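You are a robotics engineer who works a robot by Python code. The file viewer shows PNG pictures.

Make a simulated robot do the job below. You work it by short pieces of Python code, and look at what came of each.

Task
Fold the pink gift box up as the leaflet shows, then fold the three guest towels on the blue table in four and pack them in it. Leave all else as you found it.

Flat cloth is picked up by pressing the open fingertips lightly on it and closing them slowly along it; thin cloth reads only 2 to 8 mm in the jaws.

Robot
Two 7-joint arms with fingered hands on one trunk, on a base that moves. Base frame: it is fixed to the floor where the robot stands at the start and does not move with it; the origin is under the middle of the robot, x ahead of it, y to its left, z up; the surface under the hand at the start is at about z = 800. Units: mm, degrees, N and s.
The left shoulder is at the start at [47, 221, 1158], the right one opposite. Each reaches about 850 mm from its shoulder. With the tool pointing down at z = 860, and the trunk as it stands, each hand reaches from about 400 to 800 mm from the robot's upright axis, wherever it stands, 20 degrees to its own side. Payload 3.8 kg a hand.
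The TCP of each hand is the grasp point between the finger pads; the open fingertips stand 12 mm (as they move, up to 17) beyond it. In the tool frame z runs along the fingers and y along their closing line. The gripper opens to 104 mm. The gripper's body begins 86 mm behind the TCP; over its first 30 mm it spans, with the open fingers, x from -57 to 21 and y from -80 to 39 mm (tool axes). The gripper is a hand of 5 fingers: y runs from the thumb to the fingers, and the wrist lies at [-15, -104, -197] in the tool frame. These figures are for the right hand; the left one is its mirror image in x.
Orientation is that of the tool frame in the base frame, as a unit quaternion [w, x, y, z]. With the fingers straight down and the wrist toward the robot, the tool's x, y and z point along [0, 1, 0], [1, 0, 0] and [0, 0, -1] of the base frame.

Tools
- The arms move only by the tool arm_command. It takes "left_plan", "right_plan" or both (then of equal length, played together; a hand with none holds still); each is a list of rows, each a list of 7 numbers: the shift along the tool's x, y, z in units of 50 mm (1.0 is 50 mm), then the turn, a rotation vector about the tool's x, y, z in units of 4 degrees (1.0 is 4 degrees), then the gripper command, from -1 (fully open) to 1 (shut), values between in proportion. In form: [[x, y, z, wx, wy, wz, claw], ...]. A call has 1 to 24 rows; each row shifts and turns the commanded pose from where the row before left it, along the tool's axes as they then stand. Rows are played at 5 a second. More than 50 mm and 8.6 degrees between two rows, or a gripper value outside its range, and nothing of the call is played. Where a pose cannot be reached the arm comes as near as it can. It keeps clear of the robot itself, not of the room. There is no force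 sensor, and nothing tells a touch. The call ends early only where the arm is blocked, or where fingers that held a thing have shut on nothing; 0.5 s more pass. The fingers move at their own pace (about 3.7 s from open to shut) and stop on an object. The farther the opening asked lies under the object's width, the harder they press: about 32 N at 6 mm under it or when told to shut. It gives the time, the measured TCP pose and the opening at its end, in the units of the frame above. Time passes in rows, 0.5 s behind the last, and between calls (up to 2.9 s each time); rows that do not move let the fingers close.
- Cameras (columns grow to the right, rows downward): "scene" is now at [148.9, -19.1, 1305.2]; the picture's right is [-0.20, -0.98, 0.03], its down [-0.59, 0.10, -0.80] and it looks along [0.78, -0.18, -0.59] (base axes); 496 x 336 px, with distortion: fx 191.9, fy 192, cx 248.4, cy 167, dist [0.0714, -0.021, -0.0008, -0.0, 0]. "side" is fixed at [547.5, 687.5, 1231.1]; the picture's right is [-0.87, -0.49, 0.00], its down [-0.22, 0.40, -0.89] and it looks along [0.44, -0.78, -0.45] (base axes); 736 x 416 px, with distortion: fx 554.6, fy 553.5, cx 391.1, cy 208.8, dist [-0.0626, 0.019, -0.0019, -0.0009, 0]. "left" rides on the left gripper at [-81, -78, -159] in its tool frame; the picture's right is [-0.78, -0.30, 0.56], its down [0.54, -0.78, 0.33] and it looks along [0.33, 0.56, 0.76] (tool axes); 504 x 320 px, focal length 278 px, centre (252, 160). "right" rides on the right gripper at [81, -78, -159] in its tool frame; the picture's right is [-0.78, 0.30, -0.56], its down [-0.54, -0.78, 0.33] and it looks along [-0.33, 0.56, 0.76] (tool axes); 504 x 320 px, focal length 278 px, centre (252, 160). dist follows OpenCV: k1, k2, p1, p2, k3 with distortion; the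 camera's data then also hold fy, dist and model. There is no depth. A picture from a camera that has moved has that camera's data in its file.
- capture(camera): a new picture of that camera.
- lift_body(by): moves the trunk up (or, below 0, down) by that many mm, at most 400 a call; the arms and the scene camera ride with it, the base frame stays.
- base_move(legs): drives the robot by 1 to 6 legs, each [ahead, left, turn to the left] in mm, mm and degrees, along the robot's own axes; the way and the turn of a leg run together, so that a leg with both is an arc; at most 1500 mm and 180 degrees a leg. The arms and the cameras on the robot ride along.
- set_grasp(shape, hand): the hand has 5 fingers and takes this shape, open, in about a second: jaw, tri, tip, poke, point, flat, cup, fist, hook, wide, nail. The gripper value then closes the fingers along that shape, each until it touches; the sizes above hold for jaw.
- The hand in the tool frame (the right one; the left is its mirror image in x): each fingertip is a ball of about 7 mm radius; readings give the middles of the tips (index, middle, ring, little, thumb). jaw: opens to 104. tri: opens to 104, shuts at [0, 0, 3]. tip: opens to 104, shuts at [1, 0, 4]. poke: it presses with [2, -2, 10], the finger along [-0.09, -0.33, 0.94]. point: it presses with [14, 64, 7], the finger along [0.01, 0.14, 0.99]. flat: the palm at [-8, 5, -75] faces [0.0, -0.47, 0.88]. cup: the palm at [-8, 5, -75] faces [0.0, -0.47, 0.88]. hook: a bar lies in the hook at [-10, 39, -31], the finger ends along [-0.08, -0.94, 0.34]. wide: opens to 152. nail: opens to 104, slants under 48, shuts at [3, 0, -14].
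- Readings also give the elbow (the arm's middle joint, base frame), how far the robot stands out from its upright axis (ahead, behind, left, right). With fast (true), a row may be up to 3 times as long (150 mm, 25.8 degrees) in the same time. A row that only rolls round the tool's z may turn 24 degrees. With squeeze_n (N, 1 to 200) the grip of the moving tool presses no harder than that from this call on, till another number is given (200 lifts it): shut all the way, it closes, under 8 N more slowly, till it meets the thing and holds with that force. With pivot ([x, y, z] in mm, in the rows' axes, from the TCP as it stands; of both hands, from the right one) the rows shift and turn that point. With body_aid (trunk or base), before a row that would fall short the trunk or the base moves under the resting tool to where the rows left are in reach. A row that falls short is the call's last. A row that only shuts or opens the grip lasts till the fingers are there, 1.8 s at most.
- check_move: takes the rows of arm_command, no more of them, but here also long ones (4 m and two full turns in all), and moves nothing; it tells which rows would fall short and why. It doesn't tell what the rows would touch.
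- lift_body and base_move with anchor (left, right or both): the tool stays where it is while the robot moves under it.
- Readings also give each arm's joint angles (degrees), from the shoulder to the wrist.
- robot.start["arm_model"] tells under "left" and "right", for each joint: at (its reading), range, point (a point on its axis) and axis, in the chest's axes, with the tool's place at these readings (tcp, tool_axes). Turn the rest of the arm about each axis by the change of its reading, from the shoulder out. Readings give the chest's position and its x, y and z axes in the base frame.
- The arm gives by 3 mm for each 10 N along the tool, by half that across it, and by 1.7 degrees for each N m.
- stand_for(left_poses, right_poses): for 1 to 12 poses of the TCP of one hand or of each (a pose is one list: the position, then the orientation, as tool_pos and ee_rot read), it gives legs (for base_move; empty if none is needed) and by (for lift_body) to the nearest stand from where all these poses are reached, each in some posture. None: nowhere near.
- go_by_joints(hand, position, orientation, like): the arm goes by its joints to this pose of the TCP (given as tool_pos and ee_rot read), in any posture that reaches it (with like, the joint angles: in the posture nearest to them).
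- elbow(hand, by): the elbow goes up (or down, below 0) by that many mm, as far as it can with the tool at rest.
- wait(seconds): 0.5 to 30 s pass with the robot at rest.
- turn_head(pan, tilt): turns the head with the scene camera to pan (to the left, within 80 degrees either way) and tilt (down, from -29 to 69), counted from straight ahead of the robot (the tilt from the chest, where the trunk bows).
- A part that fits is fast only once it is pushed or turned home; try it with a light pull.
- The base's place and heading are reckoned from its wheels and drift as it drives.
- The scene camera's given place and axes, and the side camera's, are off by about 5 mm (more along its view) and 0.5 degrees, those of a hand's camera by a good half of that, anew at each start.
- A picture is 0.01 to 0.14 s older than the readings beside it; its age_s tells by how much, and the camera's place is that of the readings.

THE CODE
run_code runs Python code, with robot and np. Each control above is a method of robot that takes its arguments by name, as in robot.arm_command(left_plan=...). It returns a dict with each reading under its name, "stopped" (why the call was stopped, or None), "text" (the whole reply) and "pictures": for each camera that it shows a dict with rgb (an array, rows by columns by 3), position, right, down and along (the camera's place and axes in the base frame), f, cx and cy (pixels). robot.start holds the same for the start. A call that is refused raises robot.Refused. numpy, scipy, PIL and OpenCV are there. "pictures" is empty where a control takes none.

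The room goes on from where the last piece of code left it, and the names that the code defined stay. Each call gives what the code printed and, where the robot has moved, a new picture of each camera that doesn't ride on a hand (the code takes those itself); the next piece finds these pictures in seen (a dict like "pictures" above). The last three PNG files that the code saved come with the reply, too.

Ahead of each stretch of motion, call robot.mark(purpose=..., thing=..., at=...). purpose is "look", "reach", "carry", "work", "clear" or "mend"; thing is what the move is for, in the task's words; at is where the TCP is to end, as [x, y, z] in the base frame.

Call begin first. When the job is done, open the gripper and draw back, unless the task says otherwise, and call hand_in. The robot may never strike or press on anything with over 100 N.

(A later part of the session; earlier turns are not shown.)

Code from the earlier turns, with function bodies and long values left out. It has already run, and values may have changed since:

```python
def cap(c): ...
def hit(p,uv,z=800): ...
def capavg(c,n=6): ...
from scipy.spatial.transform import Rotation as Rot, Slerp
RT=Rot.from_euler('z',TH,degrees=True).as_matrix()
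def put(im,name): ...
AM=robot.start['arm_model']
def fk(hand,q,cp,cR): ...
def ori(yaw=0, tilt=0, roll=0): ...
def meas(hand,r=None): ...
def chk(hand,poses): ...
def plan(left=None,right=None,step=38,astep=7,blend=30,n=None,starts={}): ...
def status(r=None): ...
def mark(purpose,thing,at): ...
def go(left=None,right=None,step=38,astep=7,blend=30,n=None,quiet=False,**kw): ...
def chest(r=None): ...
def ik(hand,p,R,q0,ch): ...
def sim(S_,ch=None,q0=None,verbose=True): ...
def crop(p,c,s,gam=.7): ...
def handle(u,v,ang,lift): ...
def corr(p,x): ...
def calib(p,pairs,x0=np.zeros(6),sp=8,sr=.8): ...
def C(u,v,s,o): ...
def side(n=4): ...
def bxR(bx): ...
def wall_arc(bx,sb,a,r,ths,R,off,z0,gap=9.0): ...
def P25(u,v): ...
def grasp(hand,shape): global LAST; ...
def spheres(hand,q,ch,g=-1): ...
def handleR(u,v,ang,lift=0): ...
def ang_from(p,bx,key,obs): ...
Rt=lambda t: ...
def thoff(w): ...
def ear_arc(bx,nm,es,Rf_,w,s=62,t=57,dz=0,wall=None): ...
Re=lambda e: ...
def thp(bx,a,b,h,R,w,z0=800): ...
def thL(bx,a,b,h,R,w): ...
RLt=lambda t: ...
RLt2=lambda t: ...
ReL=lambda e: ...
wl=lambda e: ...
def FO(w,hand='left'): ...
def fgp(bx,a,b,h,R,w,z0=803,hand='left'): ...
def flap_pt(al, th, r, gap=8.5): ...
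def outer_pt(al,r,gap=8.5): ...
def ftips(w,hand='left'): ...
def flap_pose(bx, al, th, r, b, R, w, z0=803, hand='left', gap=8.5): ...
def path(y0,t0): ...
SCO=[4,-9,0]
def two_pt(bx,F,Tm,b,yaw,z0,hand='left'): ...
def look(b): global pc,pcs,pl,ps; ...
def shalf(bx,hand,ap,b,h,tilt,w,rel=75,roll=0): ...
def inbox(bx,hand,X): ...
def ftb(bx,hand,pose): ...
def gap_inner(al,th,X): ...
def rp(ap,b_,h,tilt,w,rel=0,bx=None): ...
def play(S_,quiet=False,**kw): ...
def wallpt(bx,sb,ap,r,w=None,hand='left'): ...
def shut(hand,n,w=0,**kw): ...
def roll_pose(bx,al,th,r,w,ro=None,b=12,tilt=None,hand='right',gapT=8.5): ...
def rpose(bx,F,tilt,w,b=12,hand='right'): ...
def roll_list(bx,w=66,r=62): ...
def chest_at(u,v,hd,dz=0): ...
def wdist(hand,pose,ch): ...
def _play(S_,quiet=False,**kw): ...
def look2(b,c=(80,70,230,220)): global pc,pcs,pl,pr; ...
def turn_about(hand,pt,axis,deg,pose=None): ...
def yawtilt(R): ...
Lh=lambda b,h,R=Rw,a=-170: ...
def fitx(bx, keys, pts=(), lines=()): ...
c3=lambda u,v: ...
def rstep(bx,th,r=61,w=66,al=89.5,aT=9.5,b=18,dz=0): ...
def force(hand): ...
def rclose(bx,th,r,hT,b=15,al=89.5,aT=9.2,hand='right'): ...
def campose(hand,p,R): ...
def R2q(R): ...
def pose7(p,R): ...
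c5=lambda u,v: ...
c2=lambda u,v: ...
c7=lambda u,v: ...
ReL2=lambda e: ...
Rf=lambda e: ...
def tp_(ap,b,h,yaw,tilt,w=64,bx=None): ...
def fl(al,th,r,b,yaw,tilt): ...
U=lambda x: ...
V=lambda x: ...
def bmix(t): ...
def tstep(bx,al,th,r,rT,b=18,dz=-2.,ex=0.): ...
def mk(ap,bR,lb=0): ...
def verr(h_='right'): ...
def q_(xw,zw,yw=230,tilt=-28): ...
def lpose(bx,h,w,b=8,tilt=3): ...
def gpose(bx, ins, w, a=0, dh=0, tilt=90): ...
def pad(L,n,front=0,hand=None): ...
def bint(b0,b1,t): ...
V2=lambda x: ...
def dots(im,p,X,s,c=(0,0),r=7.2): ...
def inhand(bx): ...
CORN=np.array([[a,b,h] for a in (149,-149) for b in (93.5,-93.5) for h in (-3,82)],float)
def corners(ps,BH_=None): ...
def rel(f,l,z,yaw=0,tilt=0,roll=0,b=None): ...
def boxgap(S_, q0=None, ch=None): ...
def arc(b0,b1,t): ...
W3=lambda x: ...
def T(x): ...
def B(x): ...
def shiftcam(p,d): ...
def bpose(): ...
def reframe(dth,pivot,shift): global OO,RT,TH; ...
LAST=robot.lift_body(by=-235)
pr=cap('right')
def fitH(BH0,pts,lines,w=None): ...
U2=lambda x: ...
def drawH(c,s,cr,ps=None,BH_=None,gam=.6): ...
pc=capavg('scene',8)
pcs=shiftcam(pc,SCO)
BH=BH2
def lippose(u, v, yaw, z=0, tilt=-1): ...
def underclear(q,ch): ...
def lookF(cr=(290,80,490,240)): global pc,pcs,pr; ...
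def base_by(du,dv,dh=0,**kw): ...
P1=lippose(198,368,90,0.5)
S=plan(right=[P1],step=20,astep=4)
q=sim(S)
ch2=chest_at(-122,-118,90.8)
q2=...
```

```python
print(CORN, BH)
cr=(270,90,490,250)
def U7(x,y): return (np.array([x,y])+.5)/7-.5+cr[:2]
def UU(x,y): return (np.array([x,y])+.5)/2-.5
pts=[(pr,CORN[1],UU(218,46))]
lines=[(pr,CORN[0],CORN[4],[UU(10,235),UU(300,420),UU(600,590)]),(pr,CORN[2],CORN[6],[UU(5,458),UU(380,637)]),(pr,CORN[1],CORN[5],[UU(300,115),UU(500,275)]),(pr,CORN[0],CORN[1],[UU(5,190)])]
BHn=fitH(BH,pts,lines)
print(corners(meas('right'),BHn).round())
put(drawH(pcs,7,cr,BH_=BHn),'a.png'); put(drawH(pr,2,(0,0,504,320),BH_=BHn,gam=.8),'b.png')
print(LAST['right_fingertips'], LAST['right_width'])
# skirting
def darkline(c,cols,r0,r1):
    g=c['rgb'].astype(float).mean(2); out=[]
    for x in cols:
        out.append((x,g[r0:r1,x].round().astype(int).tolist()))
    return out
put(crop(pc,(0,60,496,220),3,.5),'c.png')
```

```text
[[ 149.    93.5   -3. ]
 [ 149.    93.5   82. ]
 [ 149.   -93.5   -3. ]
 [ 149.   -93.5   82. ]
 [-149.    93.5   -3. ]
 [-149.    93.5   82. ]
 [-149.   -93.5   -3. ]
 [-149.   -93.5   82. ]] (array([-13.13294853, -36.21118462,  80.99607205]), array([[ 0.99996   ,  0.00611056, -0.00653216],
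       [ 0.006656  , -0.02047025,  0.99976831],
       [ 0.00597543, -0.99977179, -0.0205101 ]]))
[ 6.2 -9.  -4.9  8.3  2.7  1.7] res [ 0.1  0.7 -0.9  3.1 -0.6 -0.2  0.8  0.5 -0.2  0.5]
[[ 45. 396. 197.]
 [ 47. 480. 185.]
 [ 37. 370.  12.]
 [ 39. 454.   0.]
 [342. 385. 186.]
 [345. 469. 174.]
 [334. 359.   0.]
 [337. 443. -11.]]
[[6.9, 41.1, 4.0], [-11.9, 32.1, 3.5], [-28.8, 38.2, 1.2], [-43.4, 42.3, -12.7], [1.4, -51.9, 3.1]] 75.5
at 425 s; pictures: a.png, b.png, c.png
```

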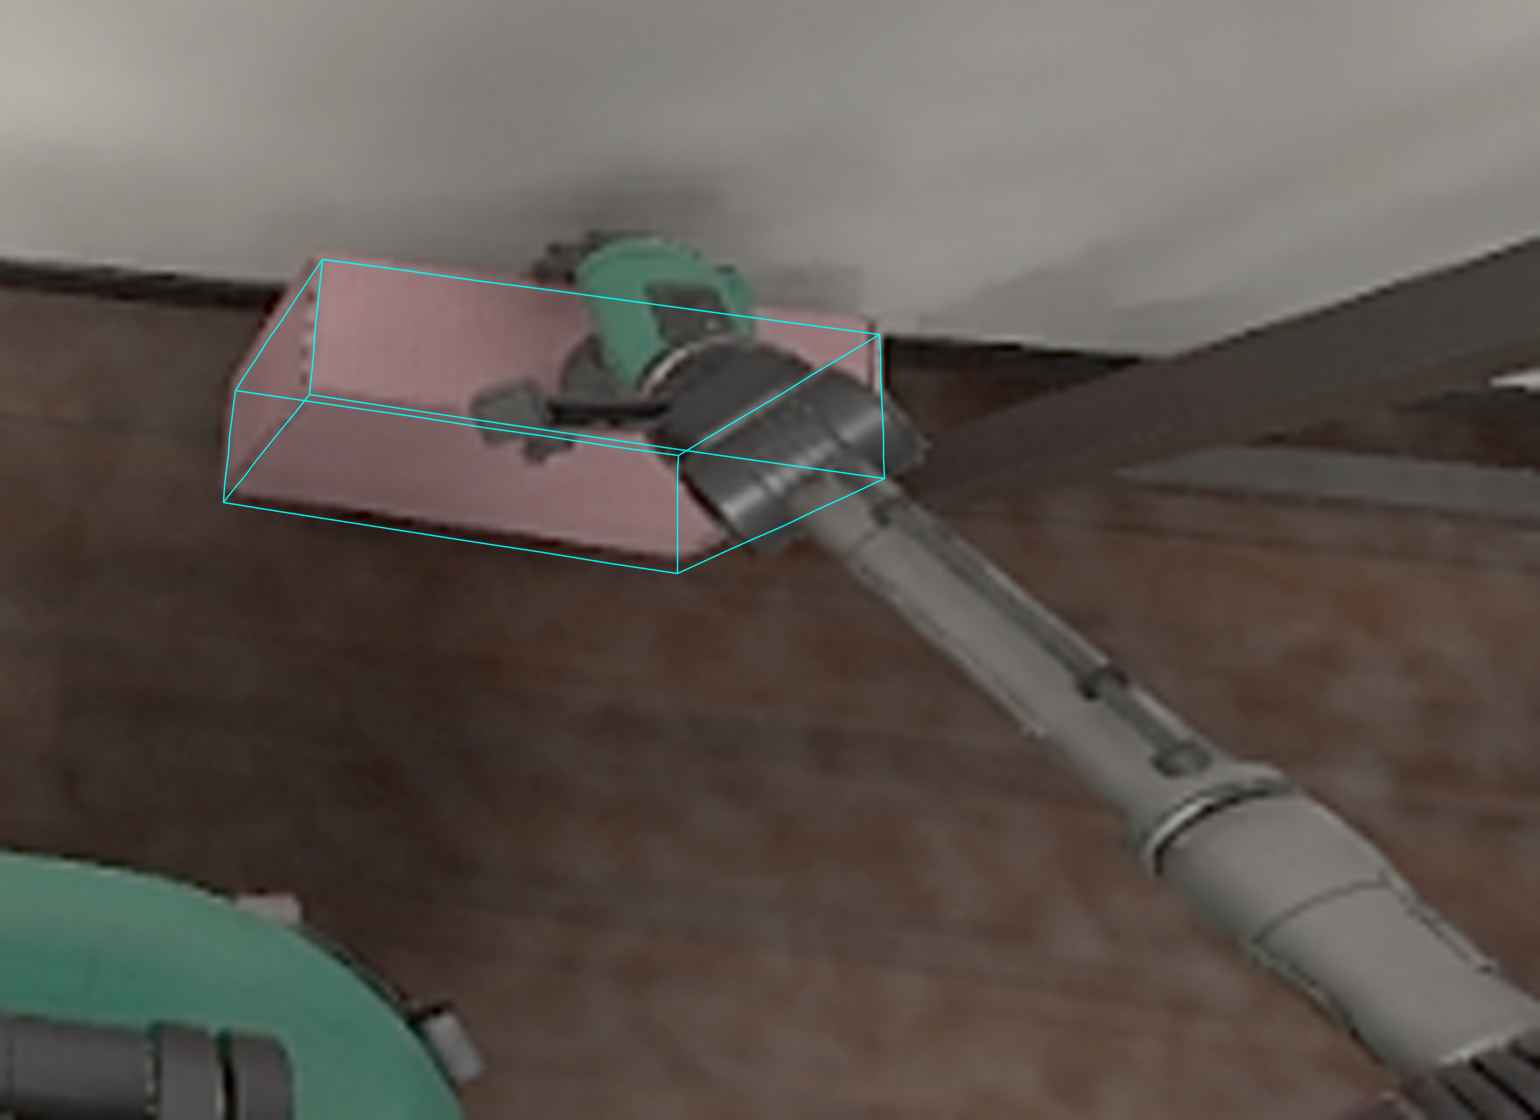

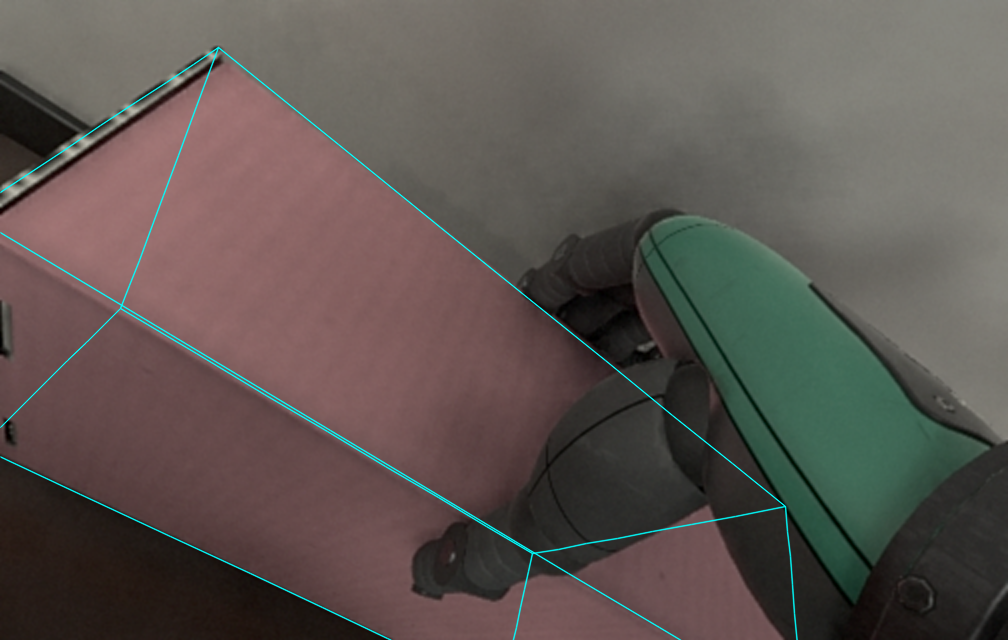

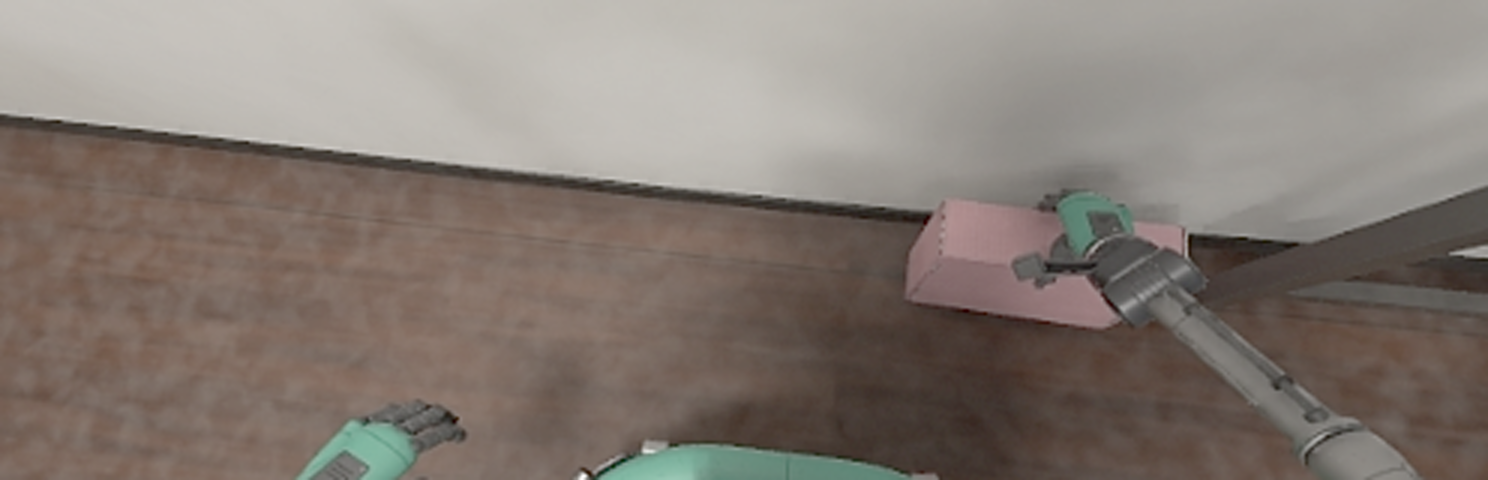

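```python
pcs2=dict(pcs); pcs2['position']=np.array(pcs['position'])+RT@np.array([4,-10,0.])
pts=[(pr,CORN[1],UU(218,46)),(pcs2,CORN[1],U7(316,255)),(pcs2,CORN[2],U7(222,487)),(pcs2,CORN[6],U7(688,558)),(pcs2,CORN[5],U7(880,320))]
BHn=fitH(BH,pts,lines)
print(corners(meas('right'),BHn).round())
put(drawH(pcs2,7,cr,BH_=BHn),'a.png')
# skirting foot
g=pc['rgb'].astype(float)
for x in (20,80,140,200,260,290):
    col=g[90:145,x-1:x+2].mean((1,2)); 
    j=int(np.argmin(col)); print(x,j+90,col[max(0,j-4):j+7].round())
for uv in (U7(100,292),U7(250,306),U7(1400,405)):
    print(T(hit(pcs2,uv,0)).round())
print(T(pcs2['position']))
```

```text
[ 4.9 -9.7 -6.9  8.2  1.7  2. ] res [ 0.1  1.5  0.  -1.9  0.   0.1 -1.2  0.2 -0.2 -0.6 -1.6  2.5 -0.8 -0.1
  0.5  0.3  0.5  0.6]
[[ 44. 395. 196.]
 [ 48. 480. 185.]
 [ 40. 370.  11.]
 [ 43. 454.  -0.]
 [342. 383. 190.]
 [345. 467. 179.]
 [337. 358.   5.]
 [340. 442.  -6.]]
20 102 [123. 136.  28.  17.  15.  15.  28.  35.  37.  38.  40.]
80 107 [132. 130. 133. 119.  12.  14.  17.  18.  34.  34.  33.]
140 116 [143.  83.  18.  18.  18.  21.  38.  37.  39.  38.  37.]
200 123 [117.  28.  16.  12.  10.  35.  38.  39.  40.  40.  38.]
260 128 [108. 110.  20.  19.  10.  11.  25.  35.  33.  30.  30.]
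290 132 [68. 14.  7.  6.  5. 20. 22. 22. 23. 26. 27.]
[-58. 506.   0.]
[ 48. 507.   0.]
[757. 511.   0.]
[-123.03485695  154.89491036  943.9       ]
at 425 s; pictures: a.png
```

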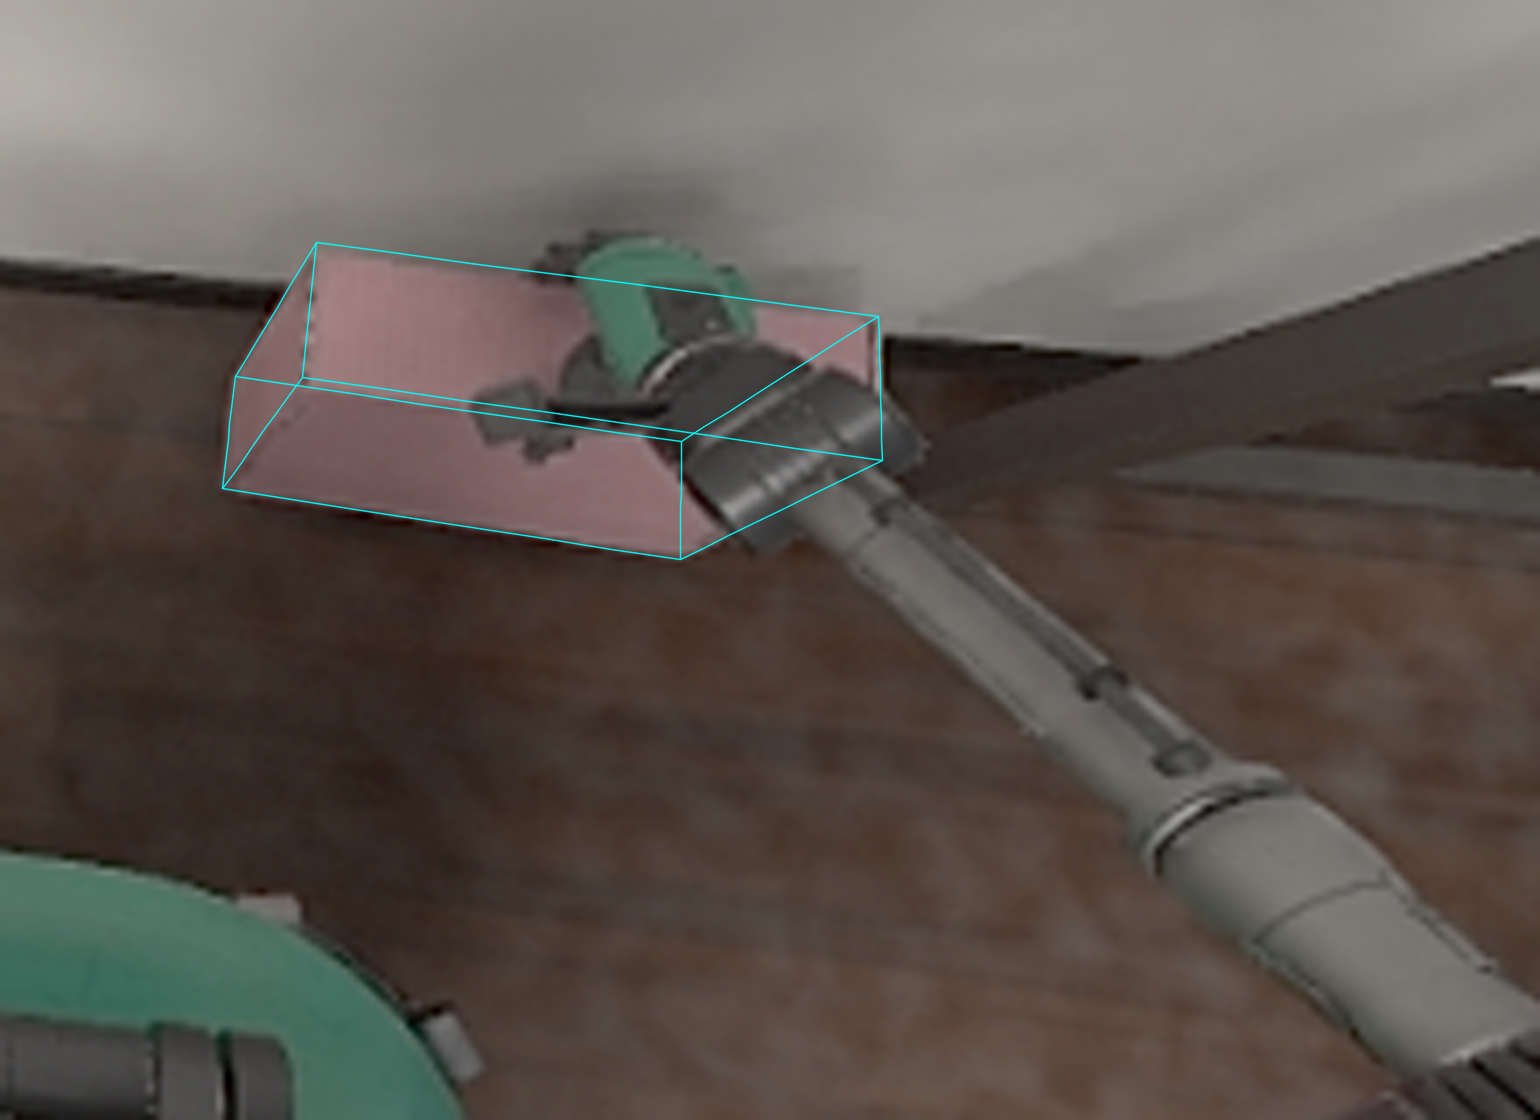

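```python
BH0=BH; BH=BHn
NB=np.array([[1,0,0],[0,0,1],[0,-1,0.]])
def lip2(u,v,z,tilt,yaw=90,roll=0):
    Rb=ori(yaw,tilt,roll)@NB; R=Rb@BH[1].T; off=BH[0]+BH[1]@np.array([0,-93.5,82]); return (np.array([u,v,z])-R@off,R,1.)
print(corners(meas('right'))[[3,7]].mean(0))
W=[lip2(192,465,-0.5,-5,89),lip2(193,488,0,-1,89.5)]
for w in W: print(w[0].round(1),yawtilt(w[1]))
S=plan(right=W,step=8,astep=1.6,blend=5)
q=sim(S); print(underclear(q['right'],chest()))
mark('mend','beige towel on the floor: scoop it into the box',W[-1][0])
play(S,squeeze_n=20)
def lookF(cr=(270,90,490,250)):
    global pr,pc,pcs
    pr=cap('right'); pc=capavg('scene',6); pcs=shiftcam(pc,SCO); pcs['position']=np.array(pcs['position'])+RT@np.array([4,-7,0.])
    put(drawH(pcs,6,cr),'a.png'); put(drawH(pr,2,(0,0,504,320),gam=.8),'b.png'); print('lip',corners(meas('right'))[[3,7]].round().tolist(),'heel',corners(meas('right'))[[2,6]].round().tolist(),LAST['right_fingertips'])
lookF()
```

```text
[191.61027108 448.16982465  -3.41872001]
[179.8 434.5 175.2] (np.float64(91.4), np.float64(2.0))
[180.9 445.2 173.1] (np.float64(91.8), np.float64(6.0))
6 rows {'right ik': (0, 5, ''), 'right stand': (398, 0, 'upper'), 'right table': (55, 0, 'upper'), 'right wall': (-10, 5, 'fing'), 'arms': (332, 0, 'upper/upper')}
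   right [ 38.  24. -31.  47. -13.  -5.  50.] elbow [203. 100. 602.]
[(137, 'upper'), (149, 'upper'), (154, 'knuck'), (17, 'fing')]
left tcp [-521.7   67.2  285.6] err [0. 0. 0.] 0.0 w 49.4 elb [-580. -124.  796.] q [-43, 55, 2, 97, 16, 16, 16]
right tcp [180.6 444.4 173.3] err [-0.4 -0.9  0.2] 0.3 w 74.1 elb [202.  98. 602.] q [38, 24, -31, 48, -13, -6, 50]
lip [[44.0, 488.0, -0.0], [342.0, 485.0, 0.0]] heel [[43.0, 403.0, 2.0], [341.0, 400.0, 2.0]] [[5.8, 39.5, 3.9], [-11.9, 32.1, 3.5], [-28.8, 38.2, 1.2], [-42.2, 42.7, -13.0], [-1.2, -51.9, 2.9]]
at 427 s; pictures: scene, side, a.png, b.png
```

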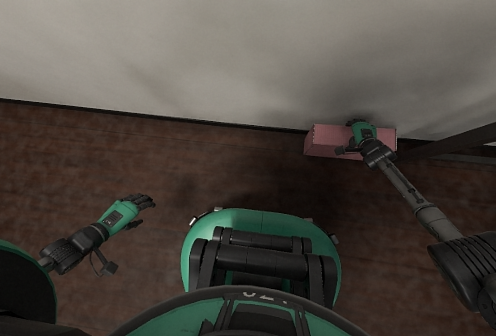

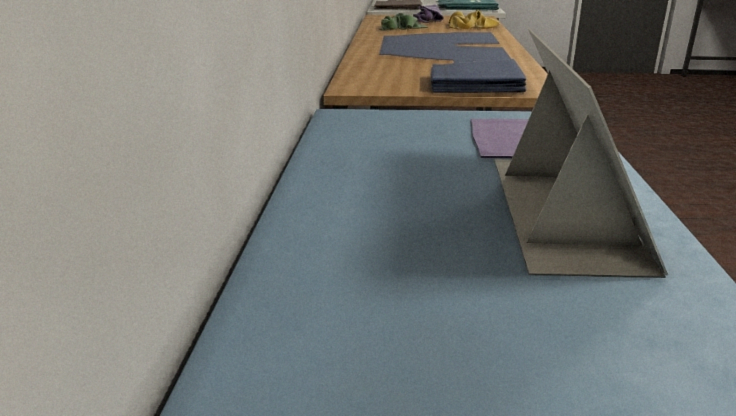

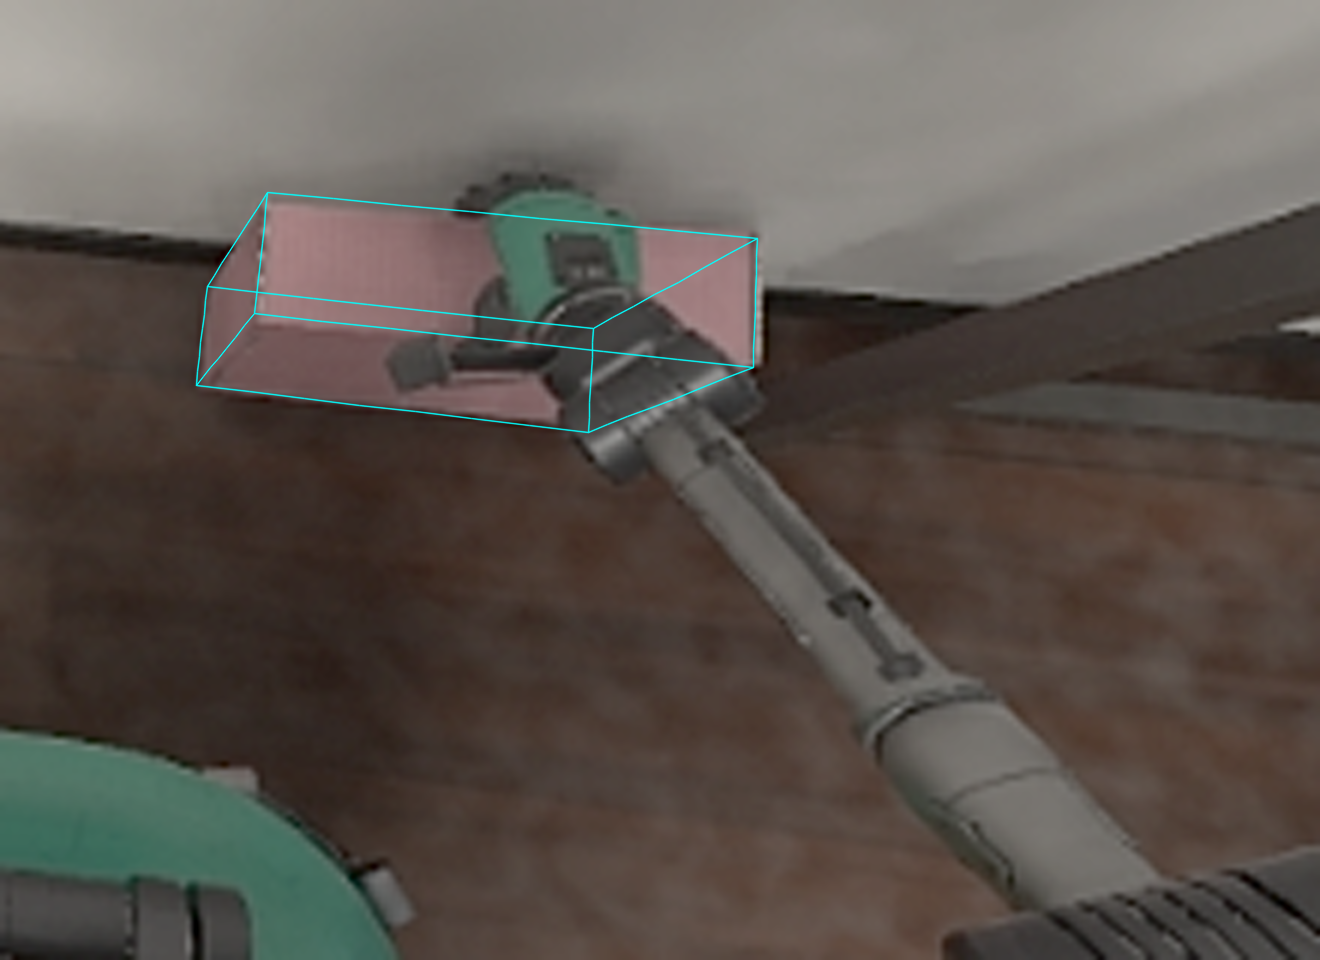

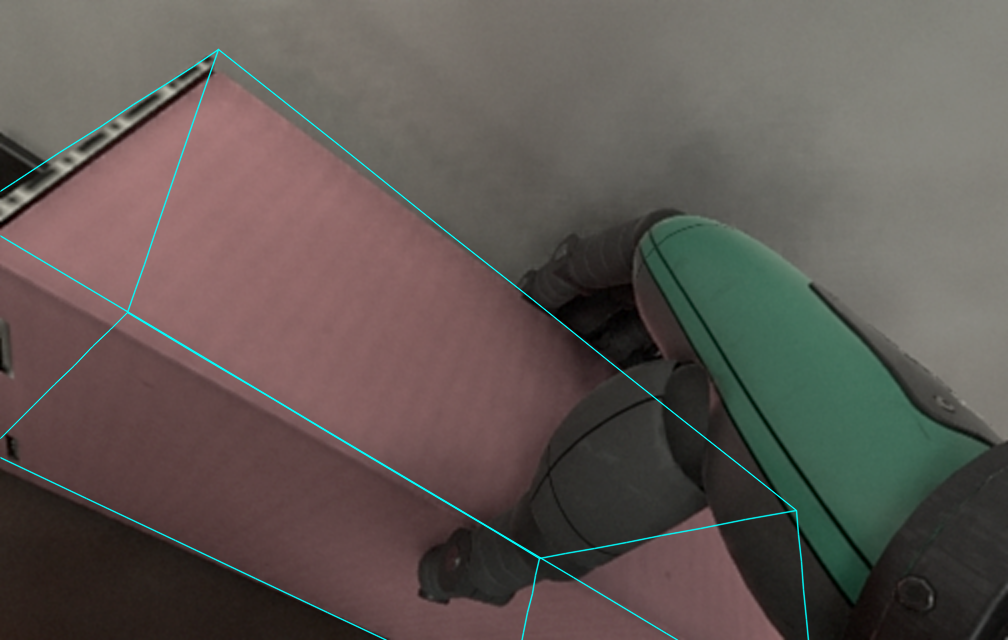

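```python
pts=[(pr,CORN[1],UU(211,57))]
lines=[(pr,CORN[0],CORN[4],[UU(10,260),UU(300,428),UU(650,620)]),(pr,CORN[2],CORN[6],[UU(5,468),UU(365,637)]),(pr,CORN[1],CORN[5],[UU(300,128),UU(500,280)]),(pr,CORN[0],CORN[1],[UU(5,198)])]
BH=fitH(BH,pts,lines); print(corners(meas('right')).round())
W=[lip2(195,502,3,2),lip2(195,503,25,13),lip2(195,505,70,28),lip2(195,508,140,40),lip2(195,503,230,50),lip2(195,480,330,62)]
q=np.array(LAST['right_joint angles'],float)
for w in W:
    q,e=ik('right',w[0],w[1],q,chest()); print(w[0].round(1),yawtilt(w[1]),q.round(),round(e,1),underclear(q,chest()),corners(w)[:,2].min().round())
print(chk('right',W))
```

```text
[-1.9 -1.7 -0.2  0.3 -0.6 -0.7] res [-0.2  0.5 -0.1  1.  -1.5 -0.8  1.3  0.5  0.1  0.2]
[[ 44. 404. 187.]
 [ 44. 489. 185.]
 [ 46. 400.  -0.]
 [ 46. 485.  -2.]
 [342. 404. 191.]
 [342. 489. 189.]
 [344. 399.   4.]
 [344. 484.   2.]]
[182.7 451.5 174. ] (np.float64(91.6), np.float64(9.3)) [ 37.  20. -23.  44. -19.  -0.  48.] 0.1 [(145, 'upper'), (161, 'upper'), (151, 'knuck'), (13, 'fing')] 0.0
[182.7 420.8 183.3] (np.float64(91.5), np.float64(20.3)) [ 26.  10.   3.  49. -30.  15.  35.] 0.0 [(169, 'upper'), (194, 'upper'), (149, 'knuck'), (49, 'fing')] 6.0
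[182.7 384.7 201.6] (np.float64(91.1), np.float64(35.3)) [ 22.   3.  17.  46. -28.  39.  22.] 0.1 [(180, 'upper'), (211, 'upper'), (153, 'knuck'), (88, 'fing')] 30.0
[182.7 362.9 243.7] (np.float64(90.8), np.float64(47.2)) [ 16.   1.  20.  50. -25.  52.  19.] 0.3 [(183, 'upper'), (216, 'upper'), (156, 'fing'), (114, 'fing')] 85.0
[182.7 342.1 306.9] (np.float64(90.5), np.float64(57.2)) [  8.  -1.  21.  63. -23.  58.  20.] 0.1 [(188, 'upper'), (224, 'upper'), (159, 'fing'), (139, 'fing')] 165.0
[182.7 306.6 371.8] (np.float64(90.1), np.float64(69.2)) [  0.  -4.  23.  72. -20.  69.  20.] 0.1 [(191, 'upper'), (229, 'upper'), (173, 'fing'), (180, 'fing')] 255.0
every row is in reach
right fingertips at the last pose, as now bent (base frame): [[20.0, 377.0, 408.0], [37.0, 381.0, 401.0], [52.0, 388.0, 408.0], [69.0, 384.0, 418.0], [42.0, 351.0, 322.0]]
at 427 s; pictures: scene, side
```

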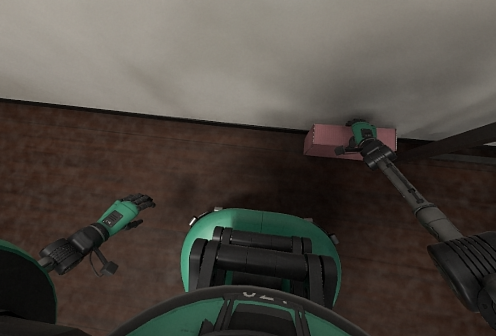

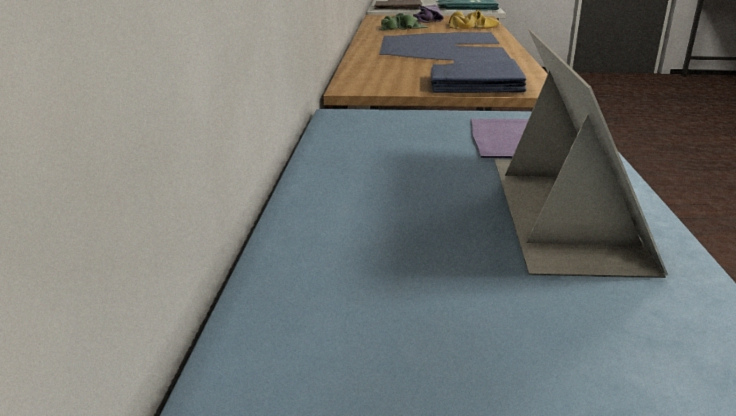

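```python
mark('mend','beige towel on the floor: scoop it up with the box',W[3][0])
S1=plan(right=[W[0]],step=7,astep=1.6,blend=3)
WW=[lip2(195,502,3+(z-3),t) for z,t in ((12,7),(25,13))]+[lip2(195,503,45,20),lip2(195,504,70,28),lip2(195,506,105,35),lip2(195,507,140,41)]
S2=plan(right=WW,step=18,astep=3.5,blend=5,starts={'right':W[0]})
S={'right':S1['right']+S2['right']}; print(len(S['right']))
play(S,squeeze_n=20)
lookF()
```

```text
16
left tcp [-521.7   67.2  285.5] err [ 0.   0.  -0.1] 0.0 w 49.4 elb [-580. -124.  796.] q [-43, 55, 2, 97, 16, 16, 16]
right tcp [183.5 359.2 241.1] err [ 0.8 -0.9 -0. ] 0.2 w 75.3 elb [125.  -4. 581.] q [17, 3, 16, 47, -19, 54, 16]
lip [[48.0, 507.0, 140.0], [346.0, 506.0, 140.0]] heel [[47.0, 442.0, 84.0], [345.0, 441.0, 85.0]] [[4.6, 41.1, 4.7], [-10.7, 32.1, 4.0], [-28.3, 38.7, -0.7], [-43.4, 43.3, -13.9], [-0.3, -53.7, 3.6]]
at 431 s; pictures: scene, side, a.png, b.png
```

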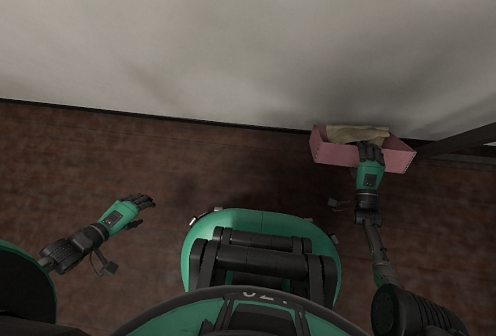

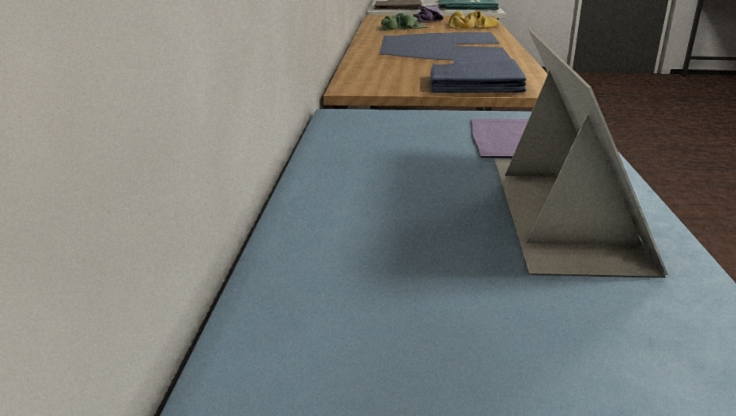

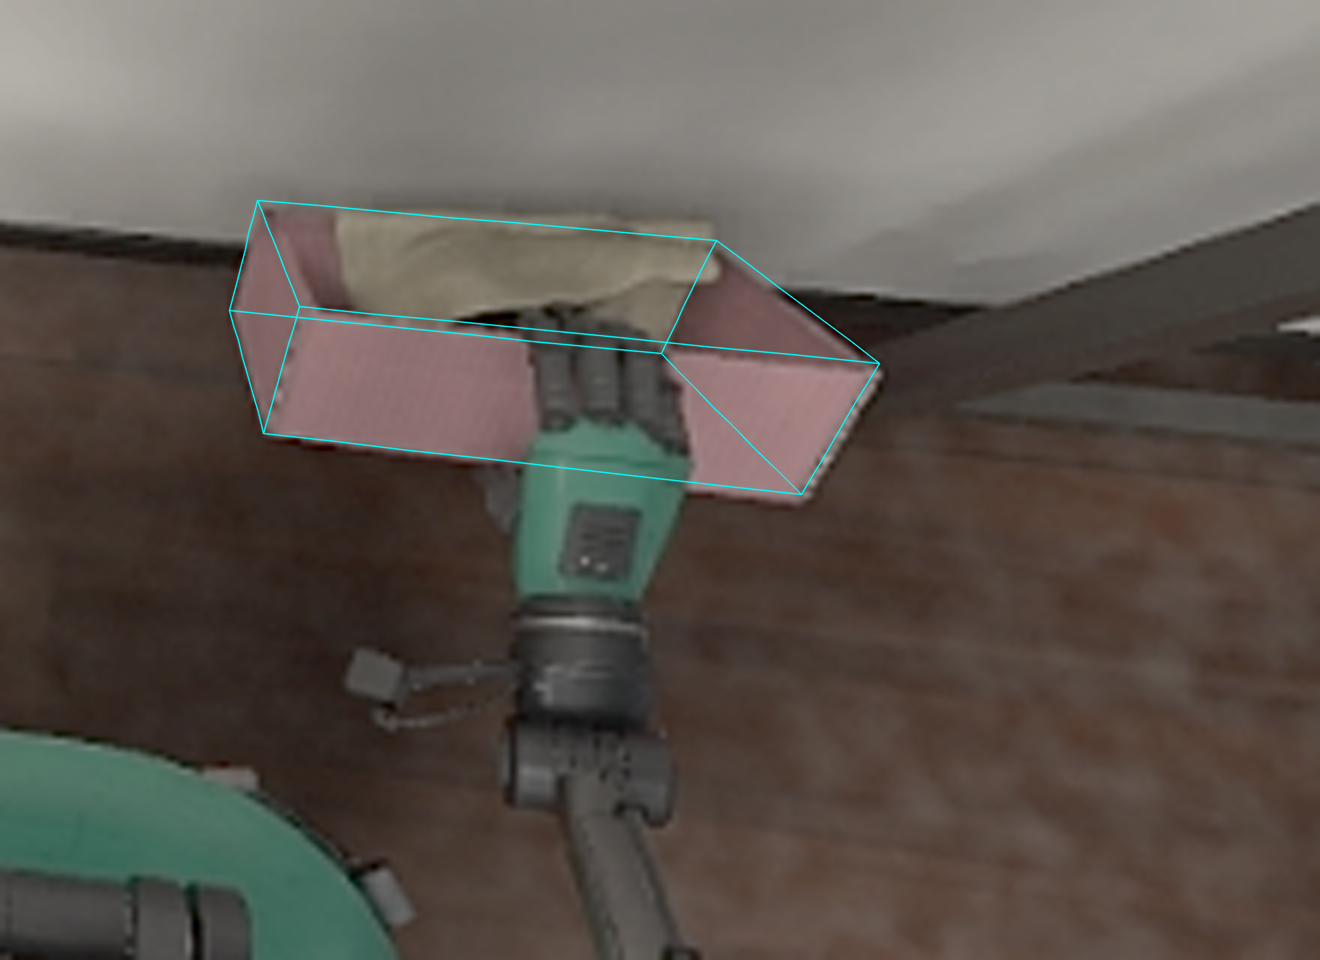

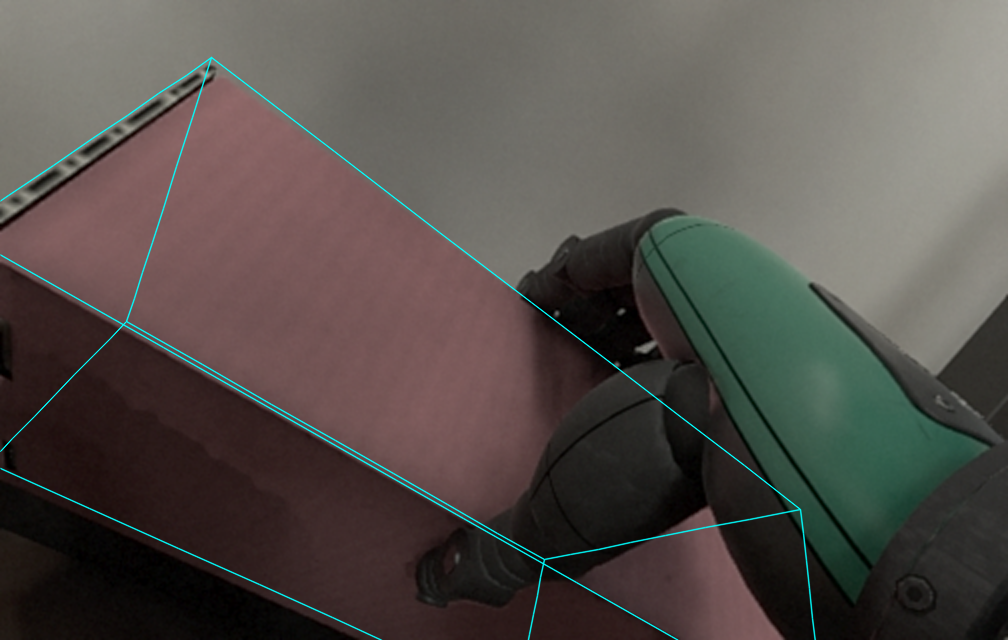

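```python
W=[lip2(195,507,200,52),lip2(192,505,290,65),lip2(175,495,380,76),lip2(140,470,470,83)]
q=np.array(LAST['right_joint angles'],float)
for w in W:
    q,e=ik('right',w[0],w[1],q,chest()); print(w[0].round(1),yawtilt(w[1]),q.round(),round(e,1),underclear(q,chest()),corners(w)[:,2].min().round())
print(AM['right']['range'])
print(chk('right',W))
```

```text
[182.7 343.5 271.3] (np.float64(90.4), np.float64(59.2)) [ 18.   3.  18.  41. -17.  70.  13.] 0.2 [(179, 'upper'), (211, 'upper'), (159, 'fing'), (138, 'fing')] 133.0
[179.7 329.7 322.7] (np.float64(90.0), np.float64(72.2)) [ 16.   2.  19.  43. -15.  83.  13.] 0.1 [(181, 'upper'), (213, 'upper'), (167, 'fing'), (158, 'fing')] 213.0
[162.7 316.7 378.6] (np.float64(89.7), np.float64(83.0)) [ 11.  -1.  20.  53. -13.  89.  13.] 0.1 [(188, 'upper'), (223, 'upper'), (190, 'fing'), (178, 'fing')] 298.0
[127.7 293.2 446.9] (np.float64(89.4), np.float64(88.2)) [ -0.  -8.  18.  73. -13.  88.  12.] 0.0 [(195, 'upper'), (235, 'upper'), (234, 'fing'), (205, 'fing')] 386.0
[[-66.0, 170.0], [-23.0, 147.0], [-147.0, 147.0], [2.0, 144.0], [-164.0, 164.0], [-115.0, 115.0], [-172.0, 172.0]]
every row is in reach
right fingertips at the last pose, as now bent (base frame): [[-18.0, 330.0, 488.0], [-3.0, 336.0, 479.0], [14.0, 339.0, 486.0], [33.0, 334.0, 491.0], [-11.0, 332.0, 394.0]]
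at 431 s; pictures: scene, side
```

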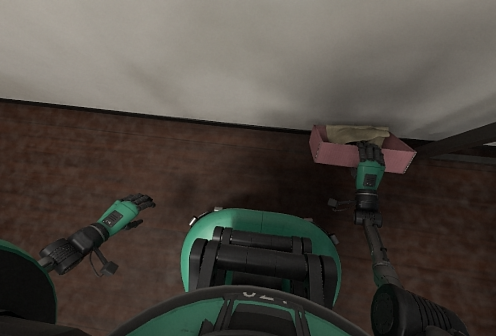

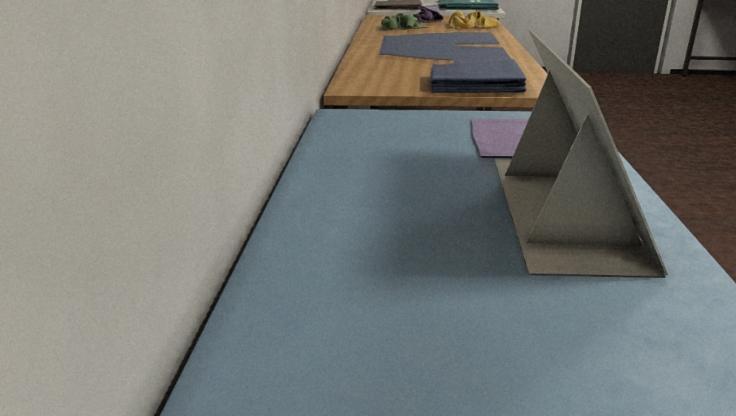

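```python
mark('mend','beige towel: lift it in the box',W[-1][0])
go(right=W,step=26,astep=4.5,squeeze_n=20)
lookF((250,60,490,230))
```

```text
left tcp [-521.7   67.2  285.5] err [ 0.   0.  -0.1] 0.0 w 49.4 elb [-580. -124.  796.] q [-44, 55, 2, 97, 16, 16, 16]
right tcp [127.6 291.9 447. ] err [-0.1 -1.3  0.1] 0.2 w 73.8 elb [127. -97. 610.] q [-2, 5, 2, 74, 4, 87, 1]
lip [[-9.0, 469.0, 471.0], [289.0, 469.0, 470.0]] heel [[-9.0, 459.0, 387.0], [289.0, 458.0, 386.0]] [[6.5, 39.7, 3.7], [-10.7, 32.1, 4.0], [-28.3, 38.7, -0.7], [-43.4, 43.3, -13.9], [-1.1, -53.0, 2.5]]
at 434 s; pictures: scene, side, a.png, b.png
```

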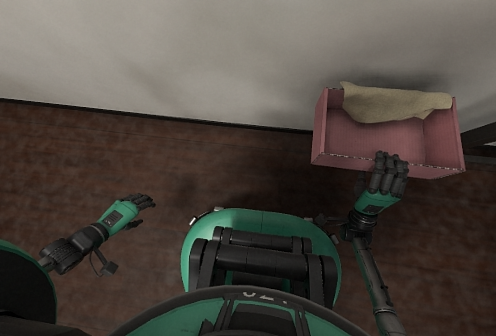

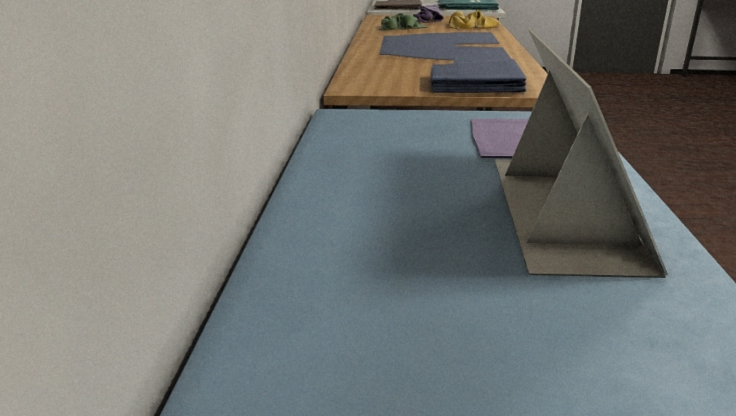

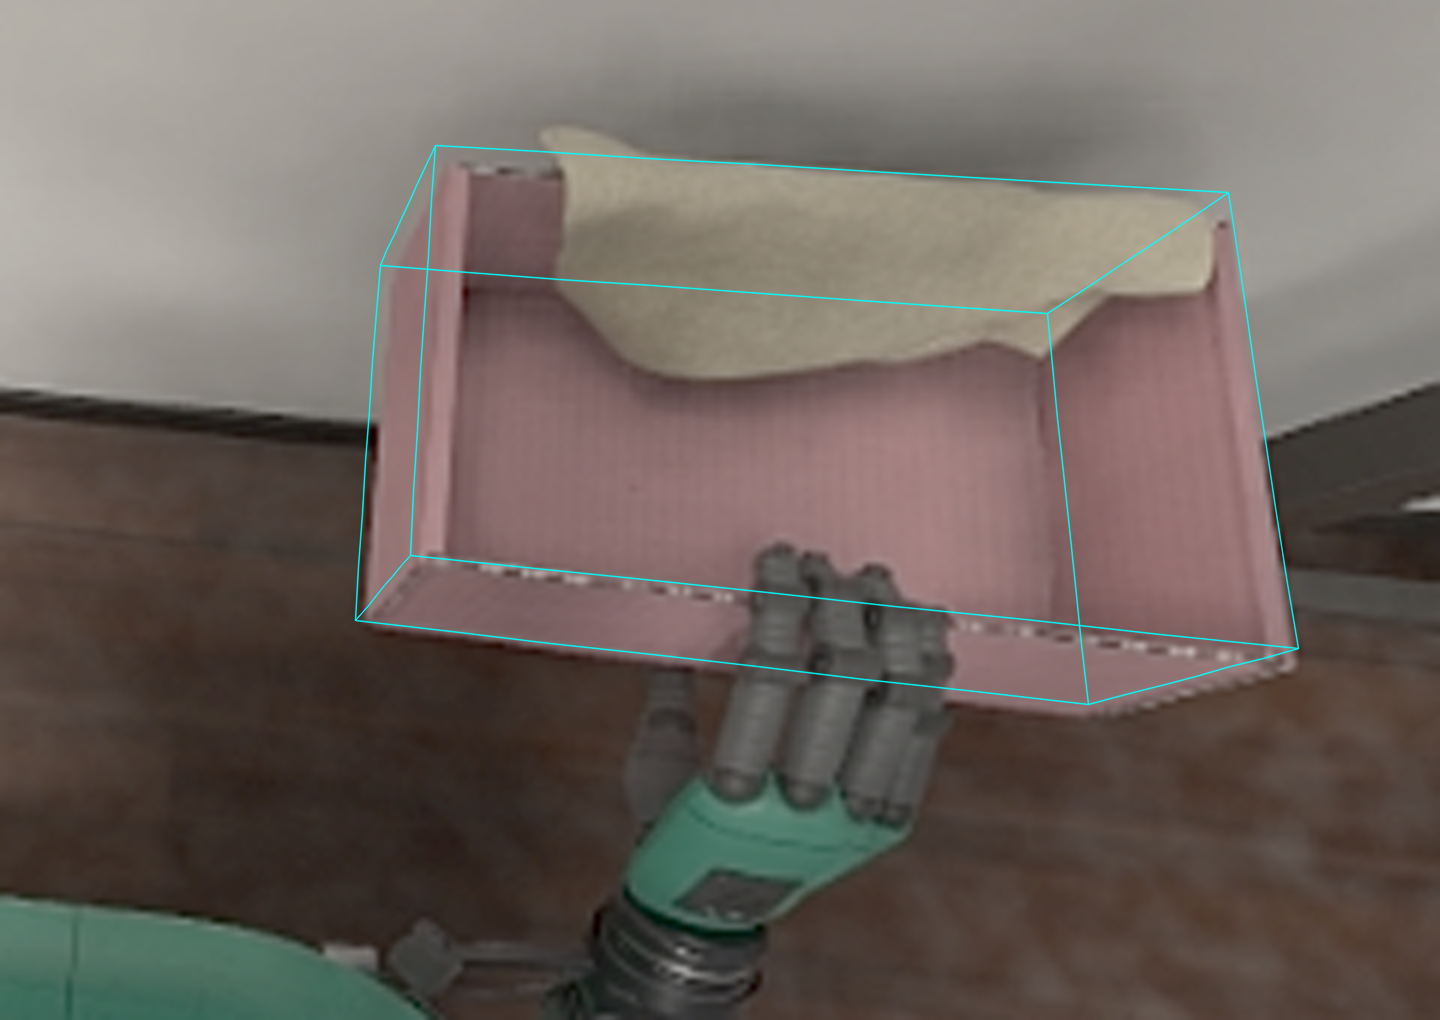

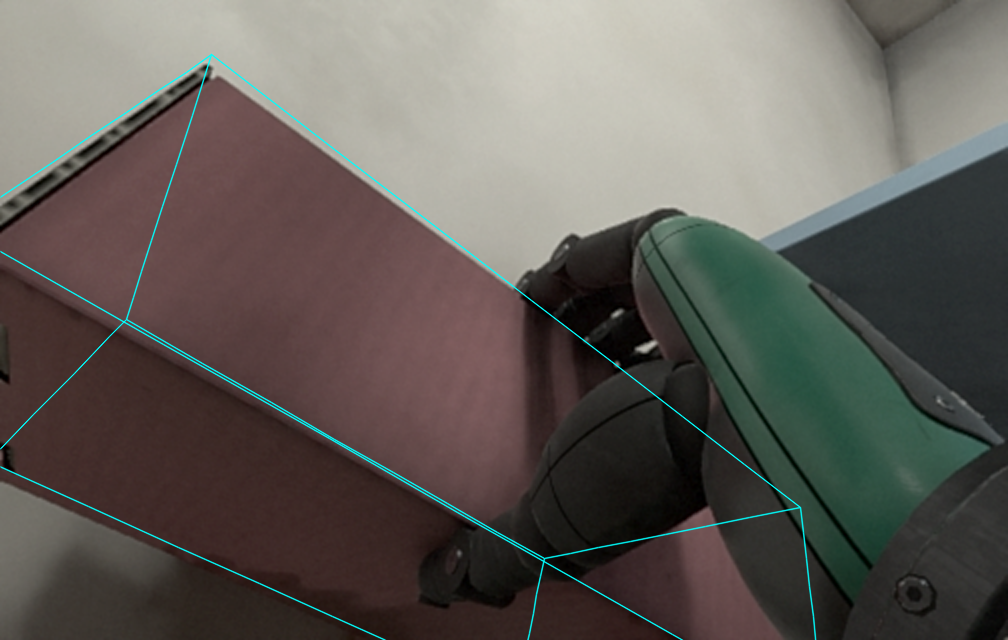

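```python
st=robot.start
print(st['chest position'],st['chest axes'],st['stands out'],st['robot x, y, heading'])
CP0=np.array(st['chest position']); CR0=np.array(st['chest axes']).T
def chest_up(u,v,hd,dz=0):
    Rz=Rot.from_euler('z',hd,degrees=True).as_matrix(); return np.array([u,v,dz])+Rz@CP0,Rz@CR0
def torso_gap(hand,q,b):
    X,nm=spheres(hand,q,chest_up(*b),0); k=np.array([n!='upper' for n in nm]); L=(X[:,:3]-[b[0],b[1],0])@Rot.from_euler('z',b[2],degrees=True).as_matrix()
    d=np.linalg.norm(np.maximum(0,np.abs(L[:,:2]-[0,0])-[130,140]),axis=1)-X[:,3]
    return round(d[k].min())
q0=np.array([10,10,0,100,0,40,0.])
for b in [(-150,100,0),(-200,130,0),(-150,100,15),(-150,80,30),(-180,120,20),(-200,100,30),(-150,120,35),(-120,120,45)]:
    for yaw in (0,12):
        q,e=ik('right',np.array([327,282,843.]),ori(yaw,93),q0,chest_up(*b)); print(b,yaw,q.round(),round(e,1),fk('right',q,*chest_up(*b))[2][3].round(),torso_gap('right',q,b))
```

```text
[7.4, 0.0, 1163.2] [[0.9917, 0.0, -0.1288], [0.0, 1.0, 0.0], [0.1288, 0.0, 0.9917]] [560.0, 320.0, 500.0, 510.0] [-0.0, -2.2, 0.3]
(-150, 100, 0) 0 [ 36. -22. -90.  23.  82.  96. -50.] 47.7 [ 23.  16. 931.] 11
(-150, 100, 0) 12 [ 20. -22. -45.  38.  23.  77. -36.] 0.2 [-26.   7. 906.] -32
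(-200, 130, 0) 0 [ 41. -22. -90.  18.  86.  93. -43.] 37.6 [ -8.  46. 943.] 30
(-200, 130, 0) 12 [ 25. -22. -36.  33.  18.  76. -29.] 0.2 [-49.  34. 914.] -11
(-150, 100, 15) 0 [ 15. -22. -28.  45.  21.  83. -47.] 0.3 [-21.  32. 898.] -32
(-150, 100, 15) 12 [  7. -22. -18.  57.   2.  71. -31.] 0.1 [-54.  19. 891.] -32
(-150, 80, 30) 0 [  9. -22. -12.  57.  15.  82. -48.] 0.3 [-25.  30. 891.] -32
(-150, 80, 30) 12 [  3. -22.  -7.  66.   3.  71. -33.] 0.0 [-49.  11. 887.] -32
(-180, 120, 20) 0 [ 12. -22. -13.  53.  12.  78. -42.] 0.1 [-54.  54. 893.] -32
(-180, 120, 20) 12 [  6. -20. -10.  62.   1.  69. -27.] 0.0 [-74.  35. 885.] -32
(-200, 100, 30) 0 [ 13. -22.  -2.  56.  10.  78. -41.] 0.2 [-57.  55. 892.] -32
(-200, 100, 30) 12 [  7. -20.  -1.  65.   2.  68. -28.] 0.2 [-72.  32. 883.] -32
(-150, 120, 35) 0 [ -1. -22.  -3.  71.  10.  77. -42.] 0.1 [-56.  51. 887.] -32
(-150, 120, 35) 12 [ -6. -20.  -1.  78.   1.  69. -28.] 0.1 [-70.  30. 885.] -32
(-120, 120, 45) 0 [ -9. -22.  -1.  80.  13.  79. -45.] 0.2 [-41.  41. 890.] -32
(-120, 120, 45) 12 [-14. -21.   2.  86.   5.  72. -31.] 0.2 [-54.  21. 893.] -32
at 434 s; pictures: none, as the robot has not moved
```

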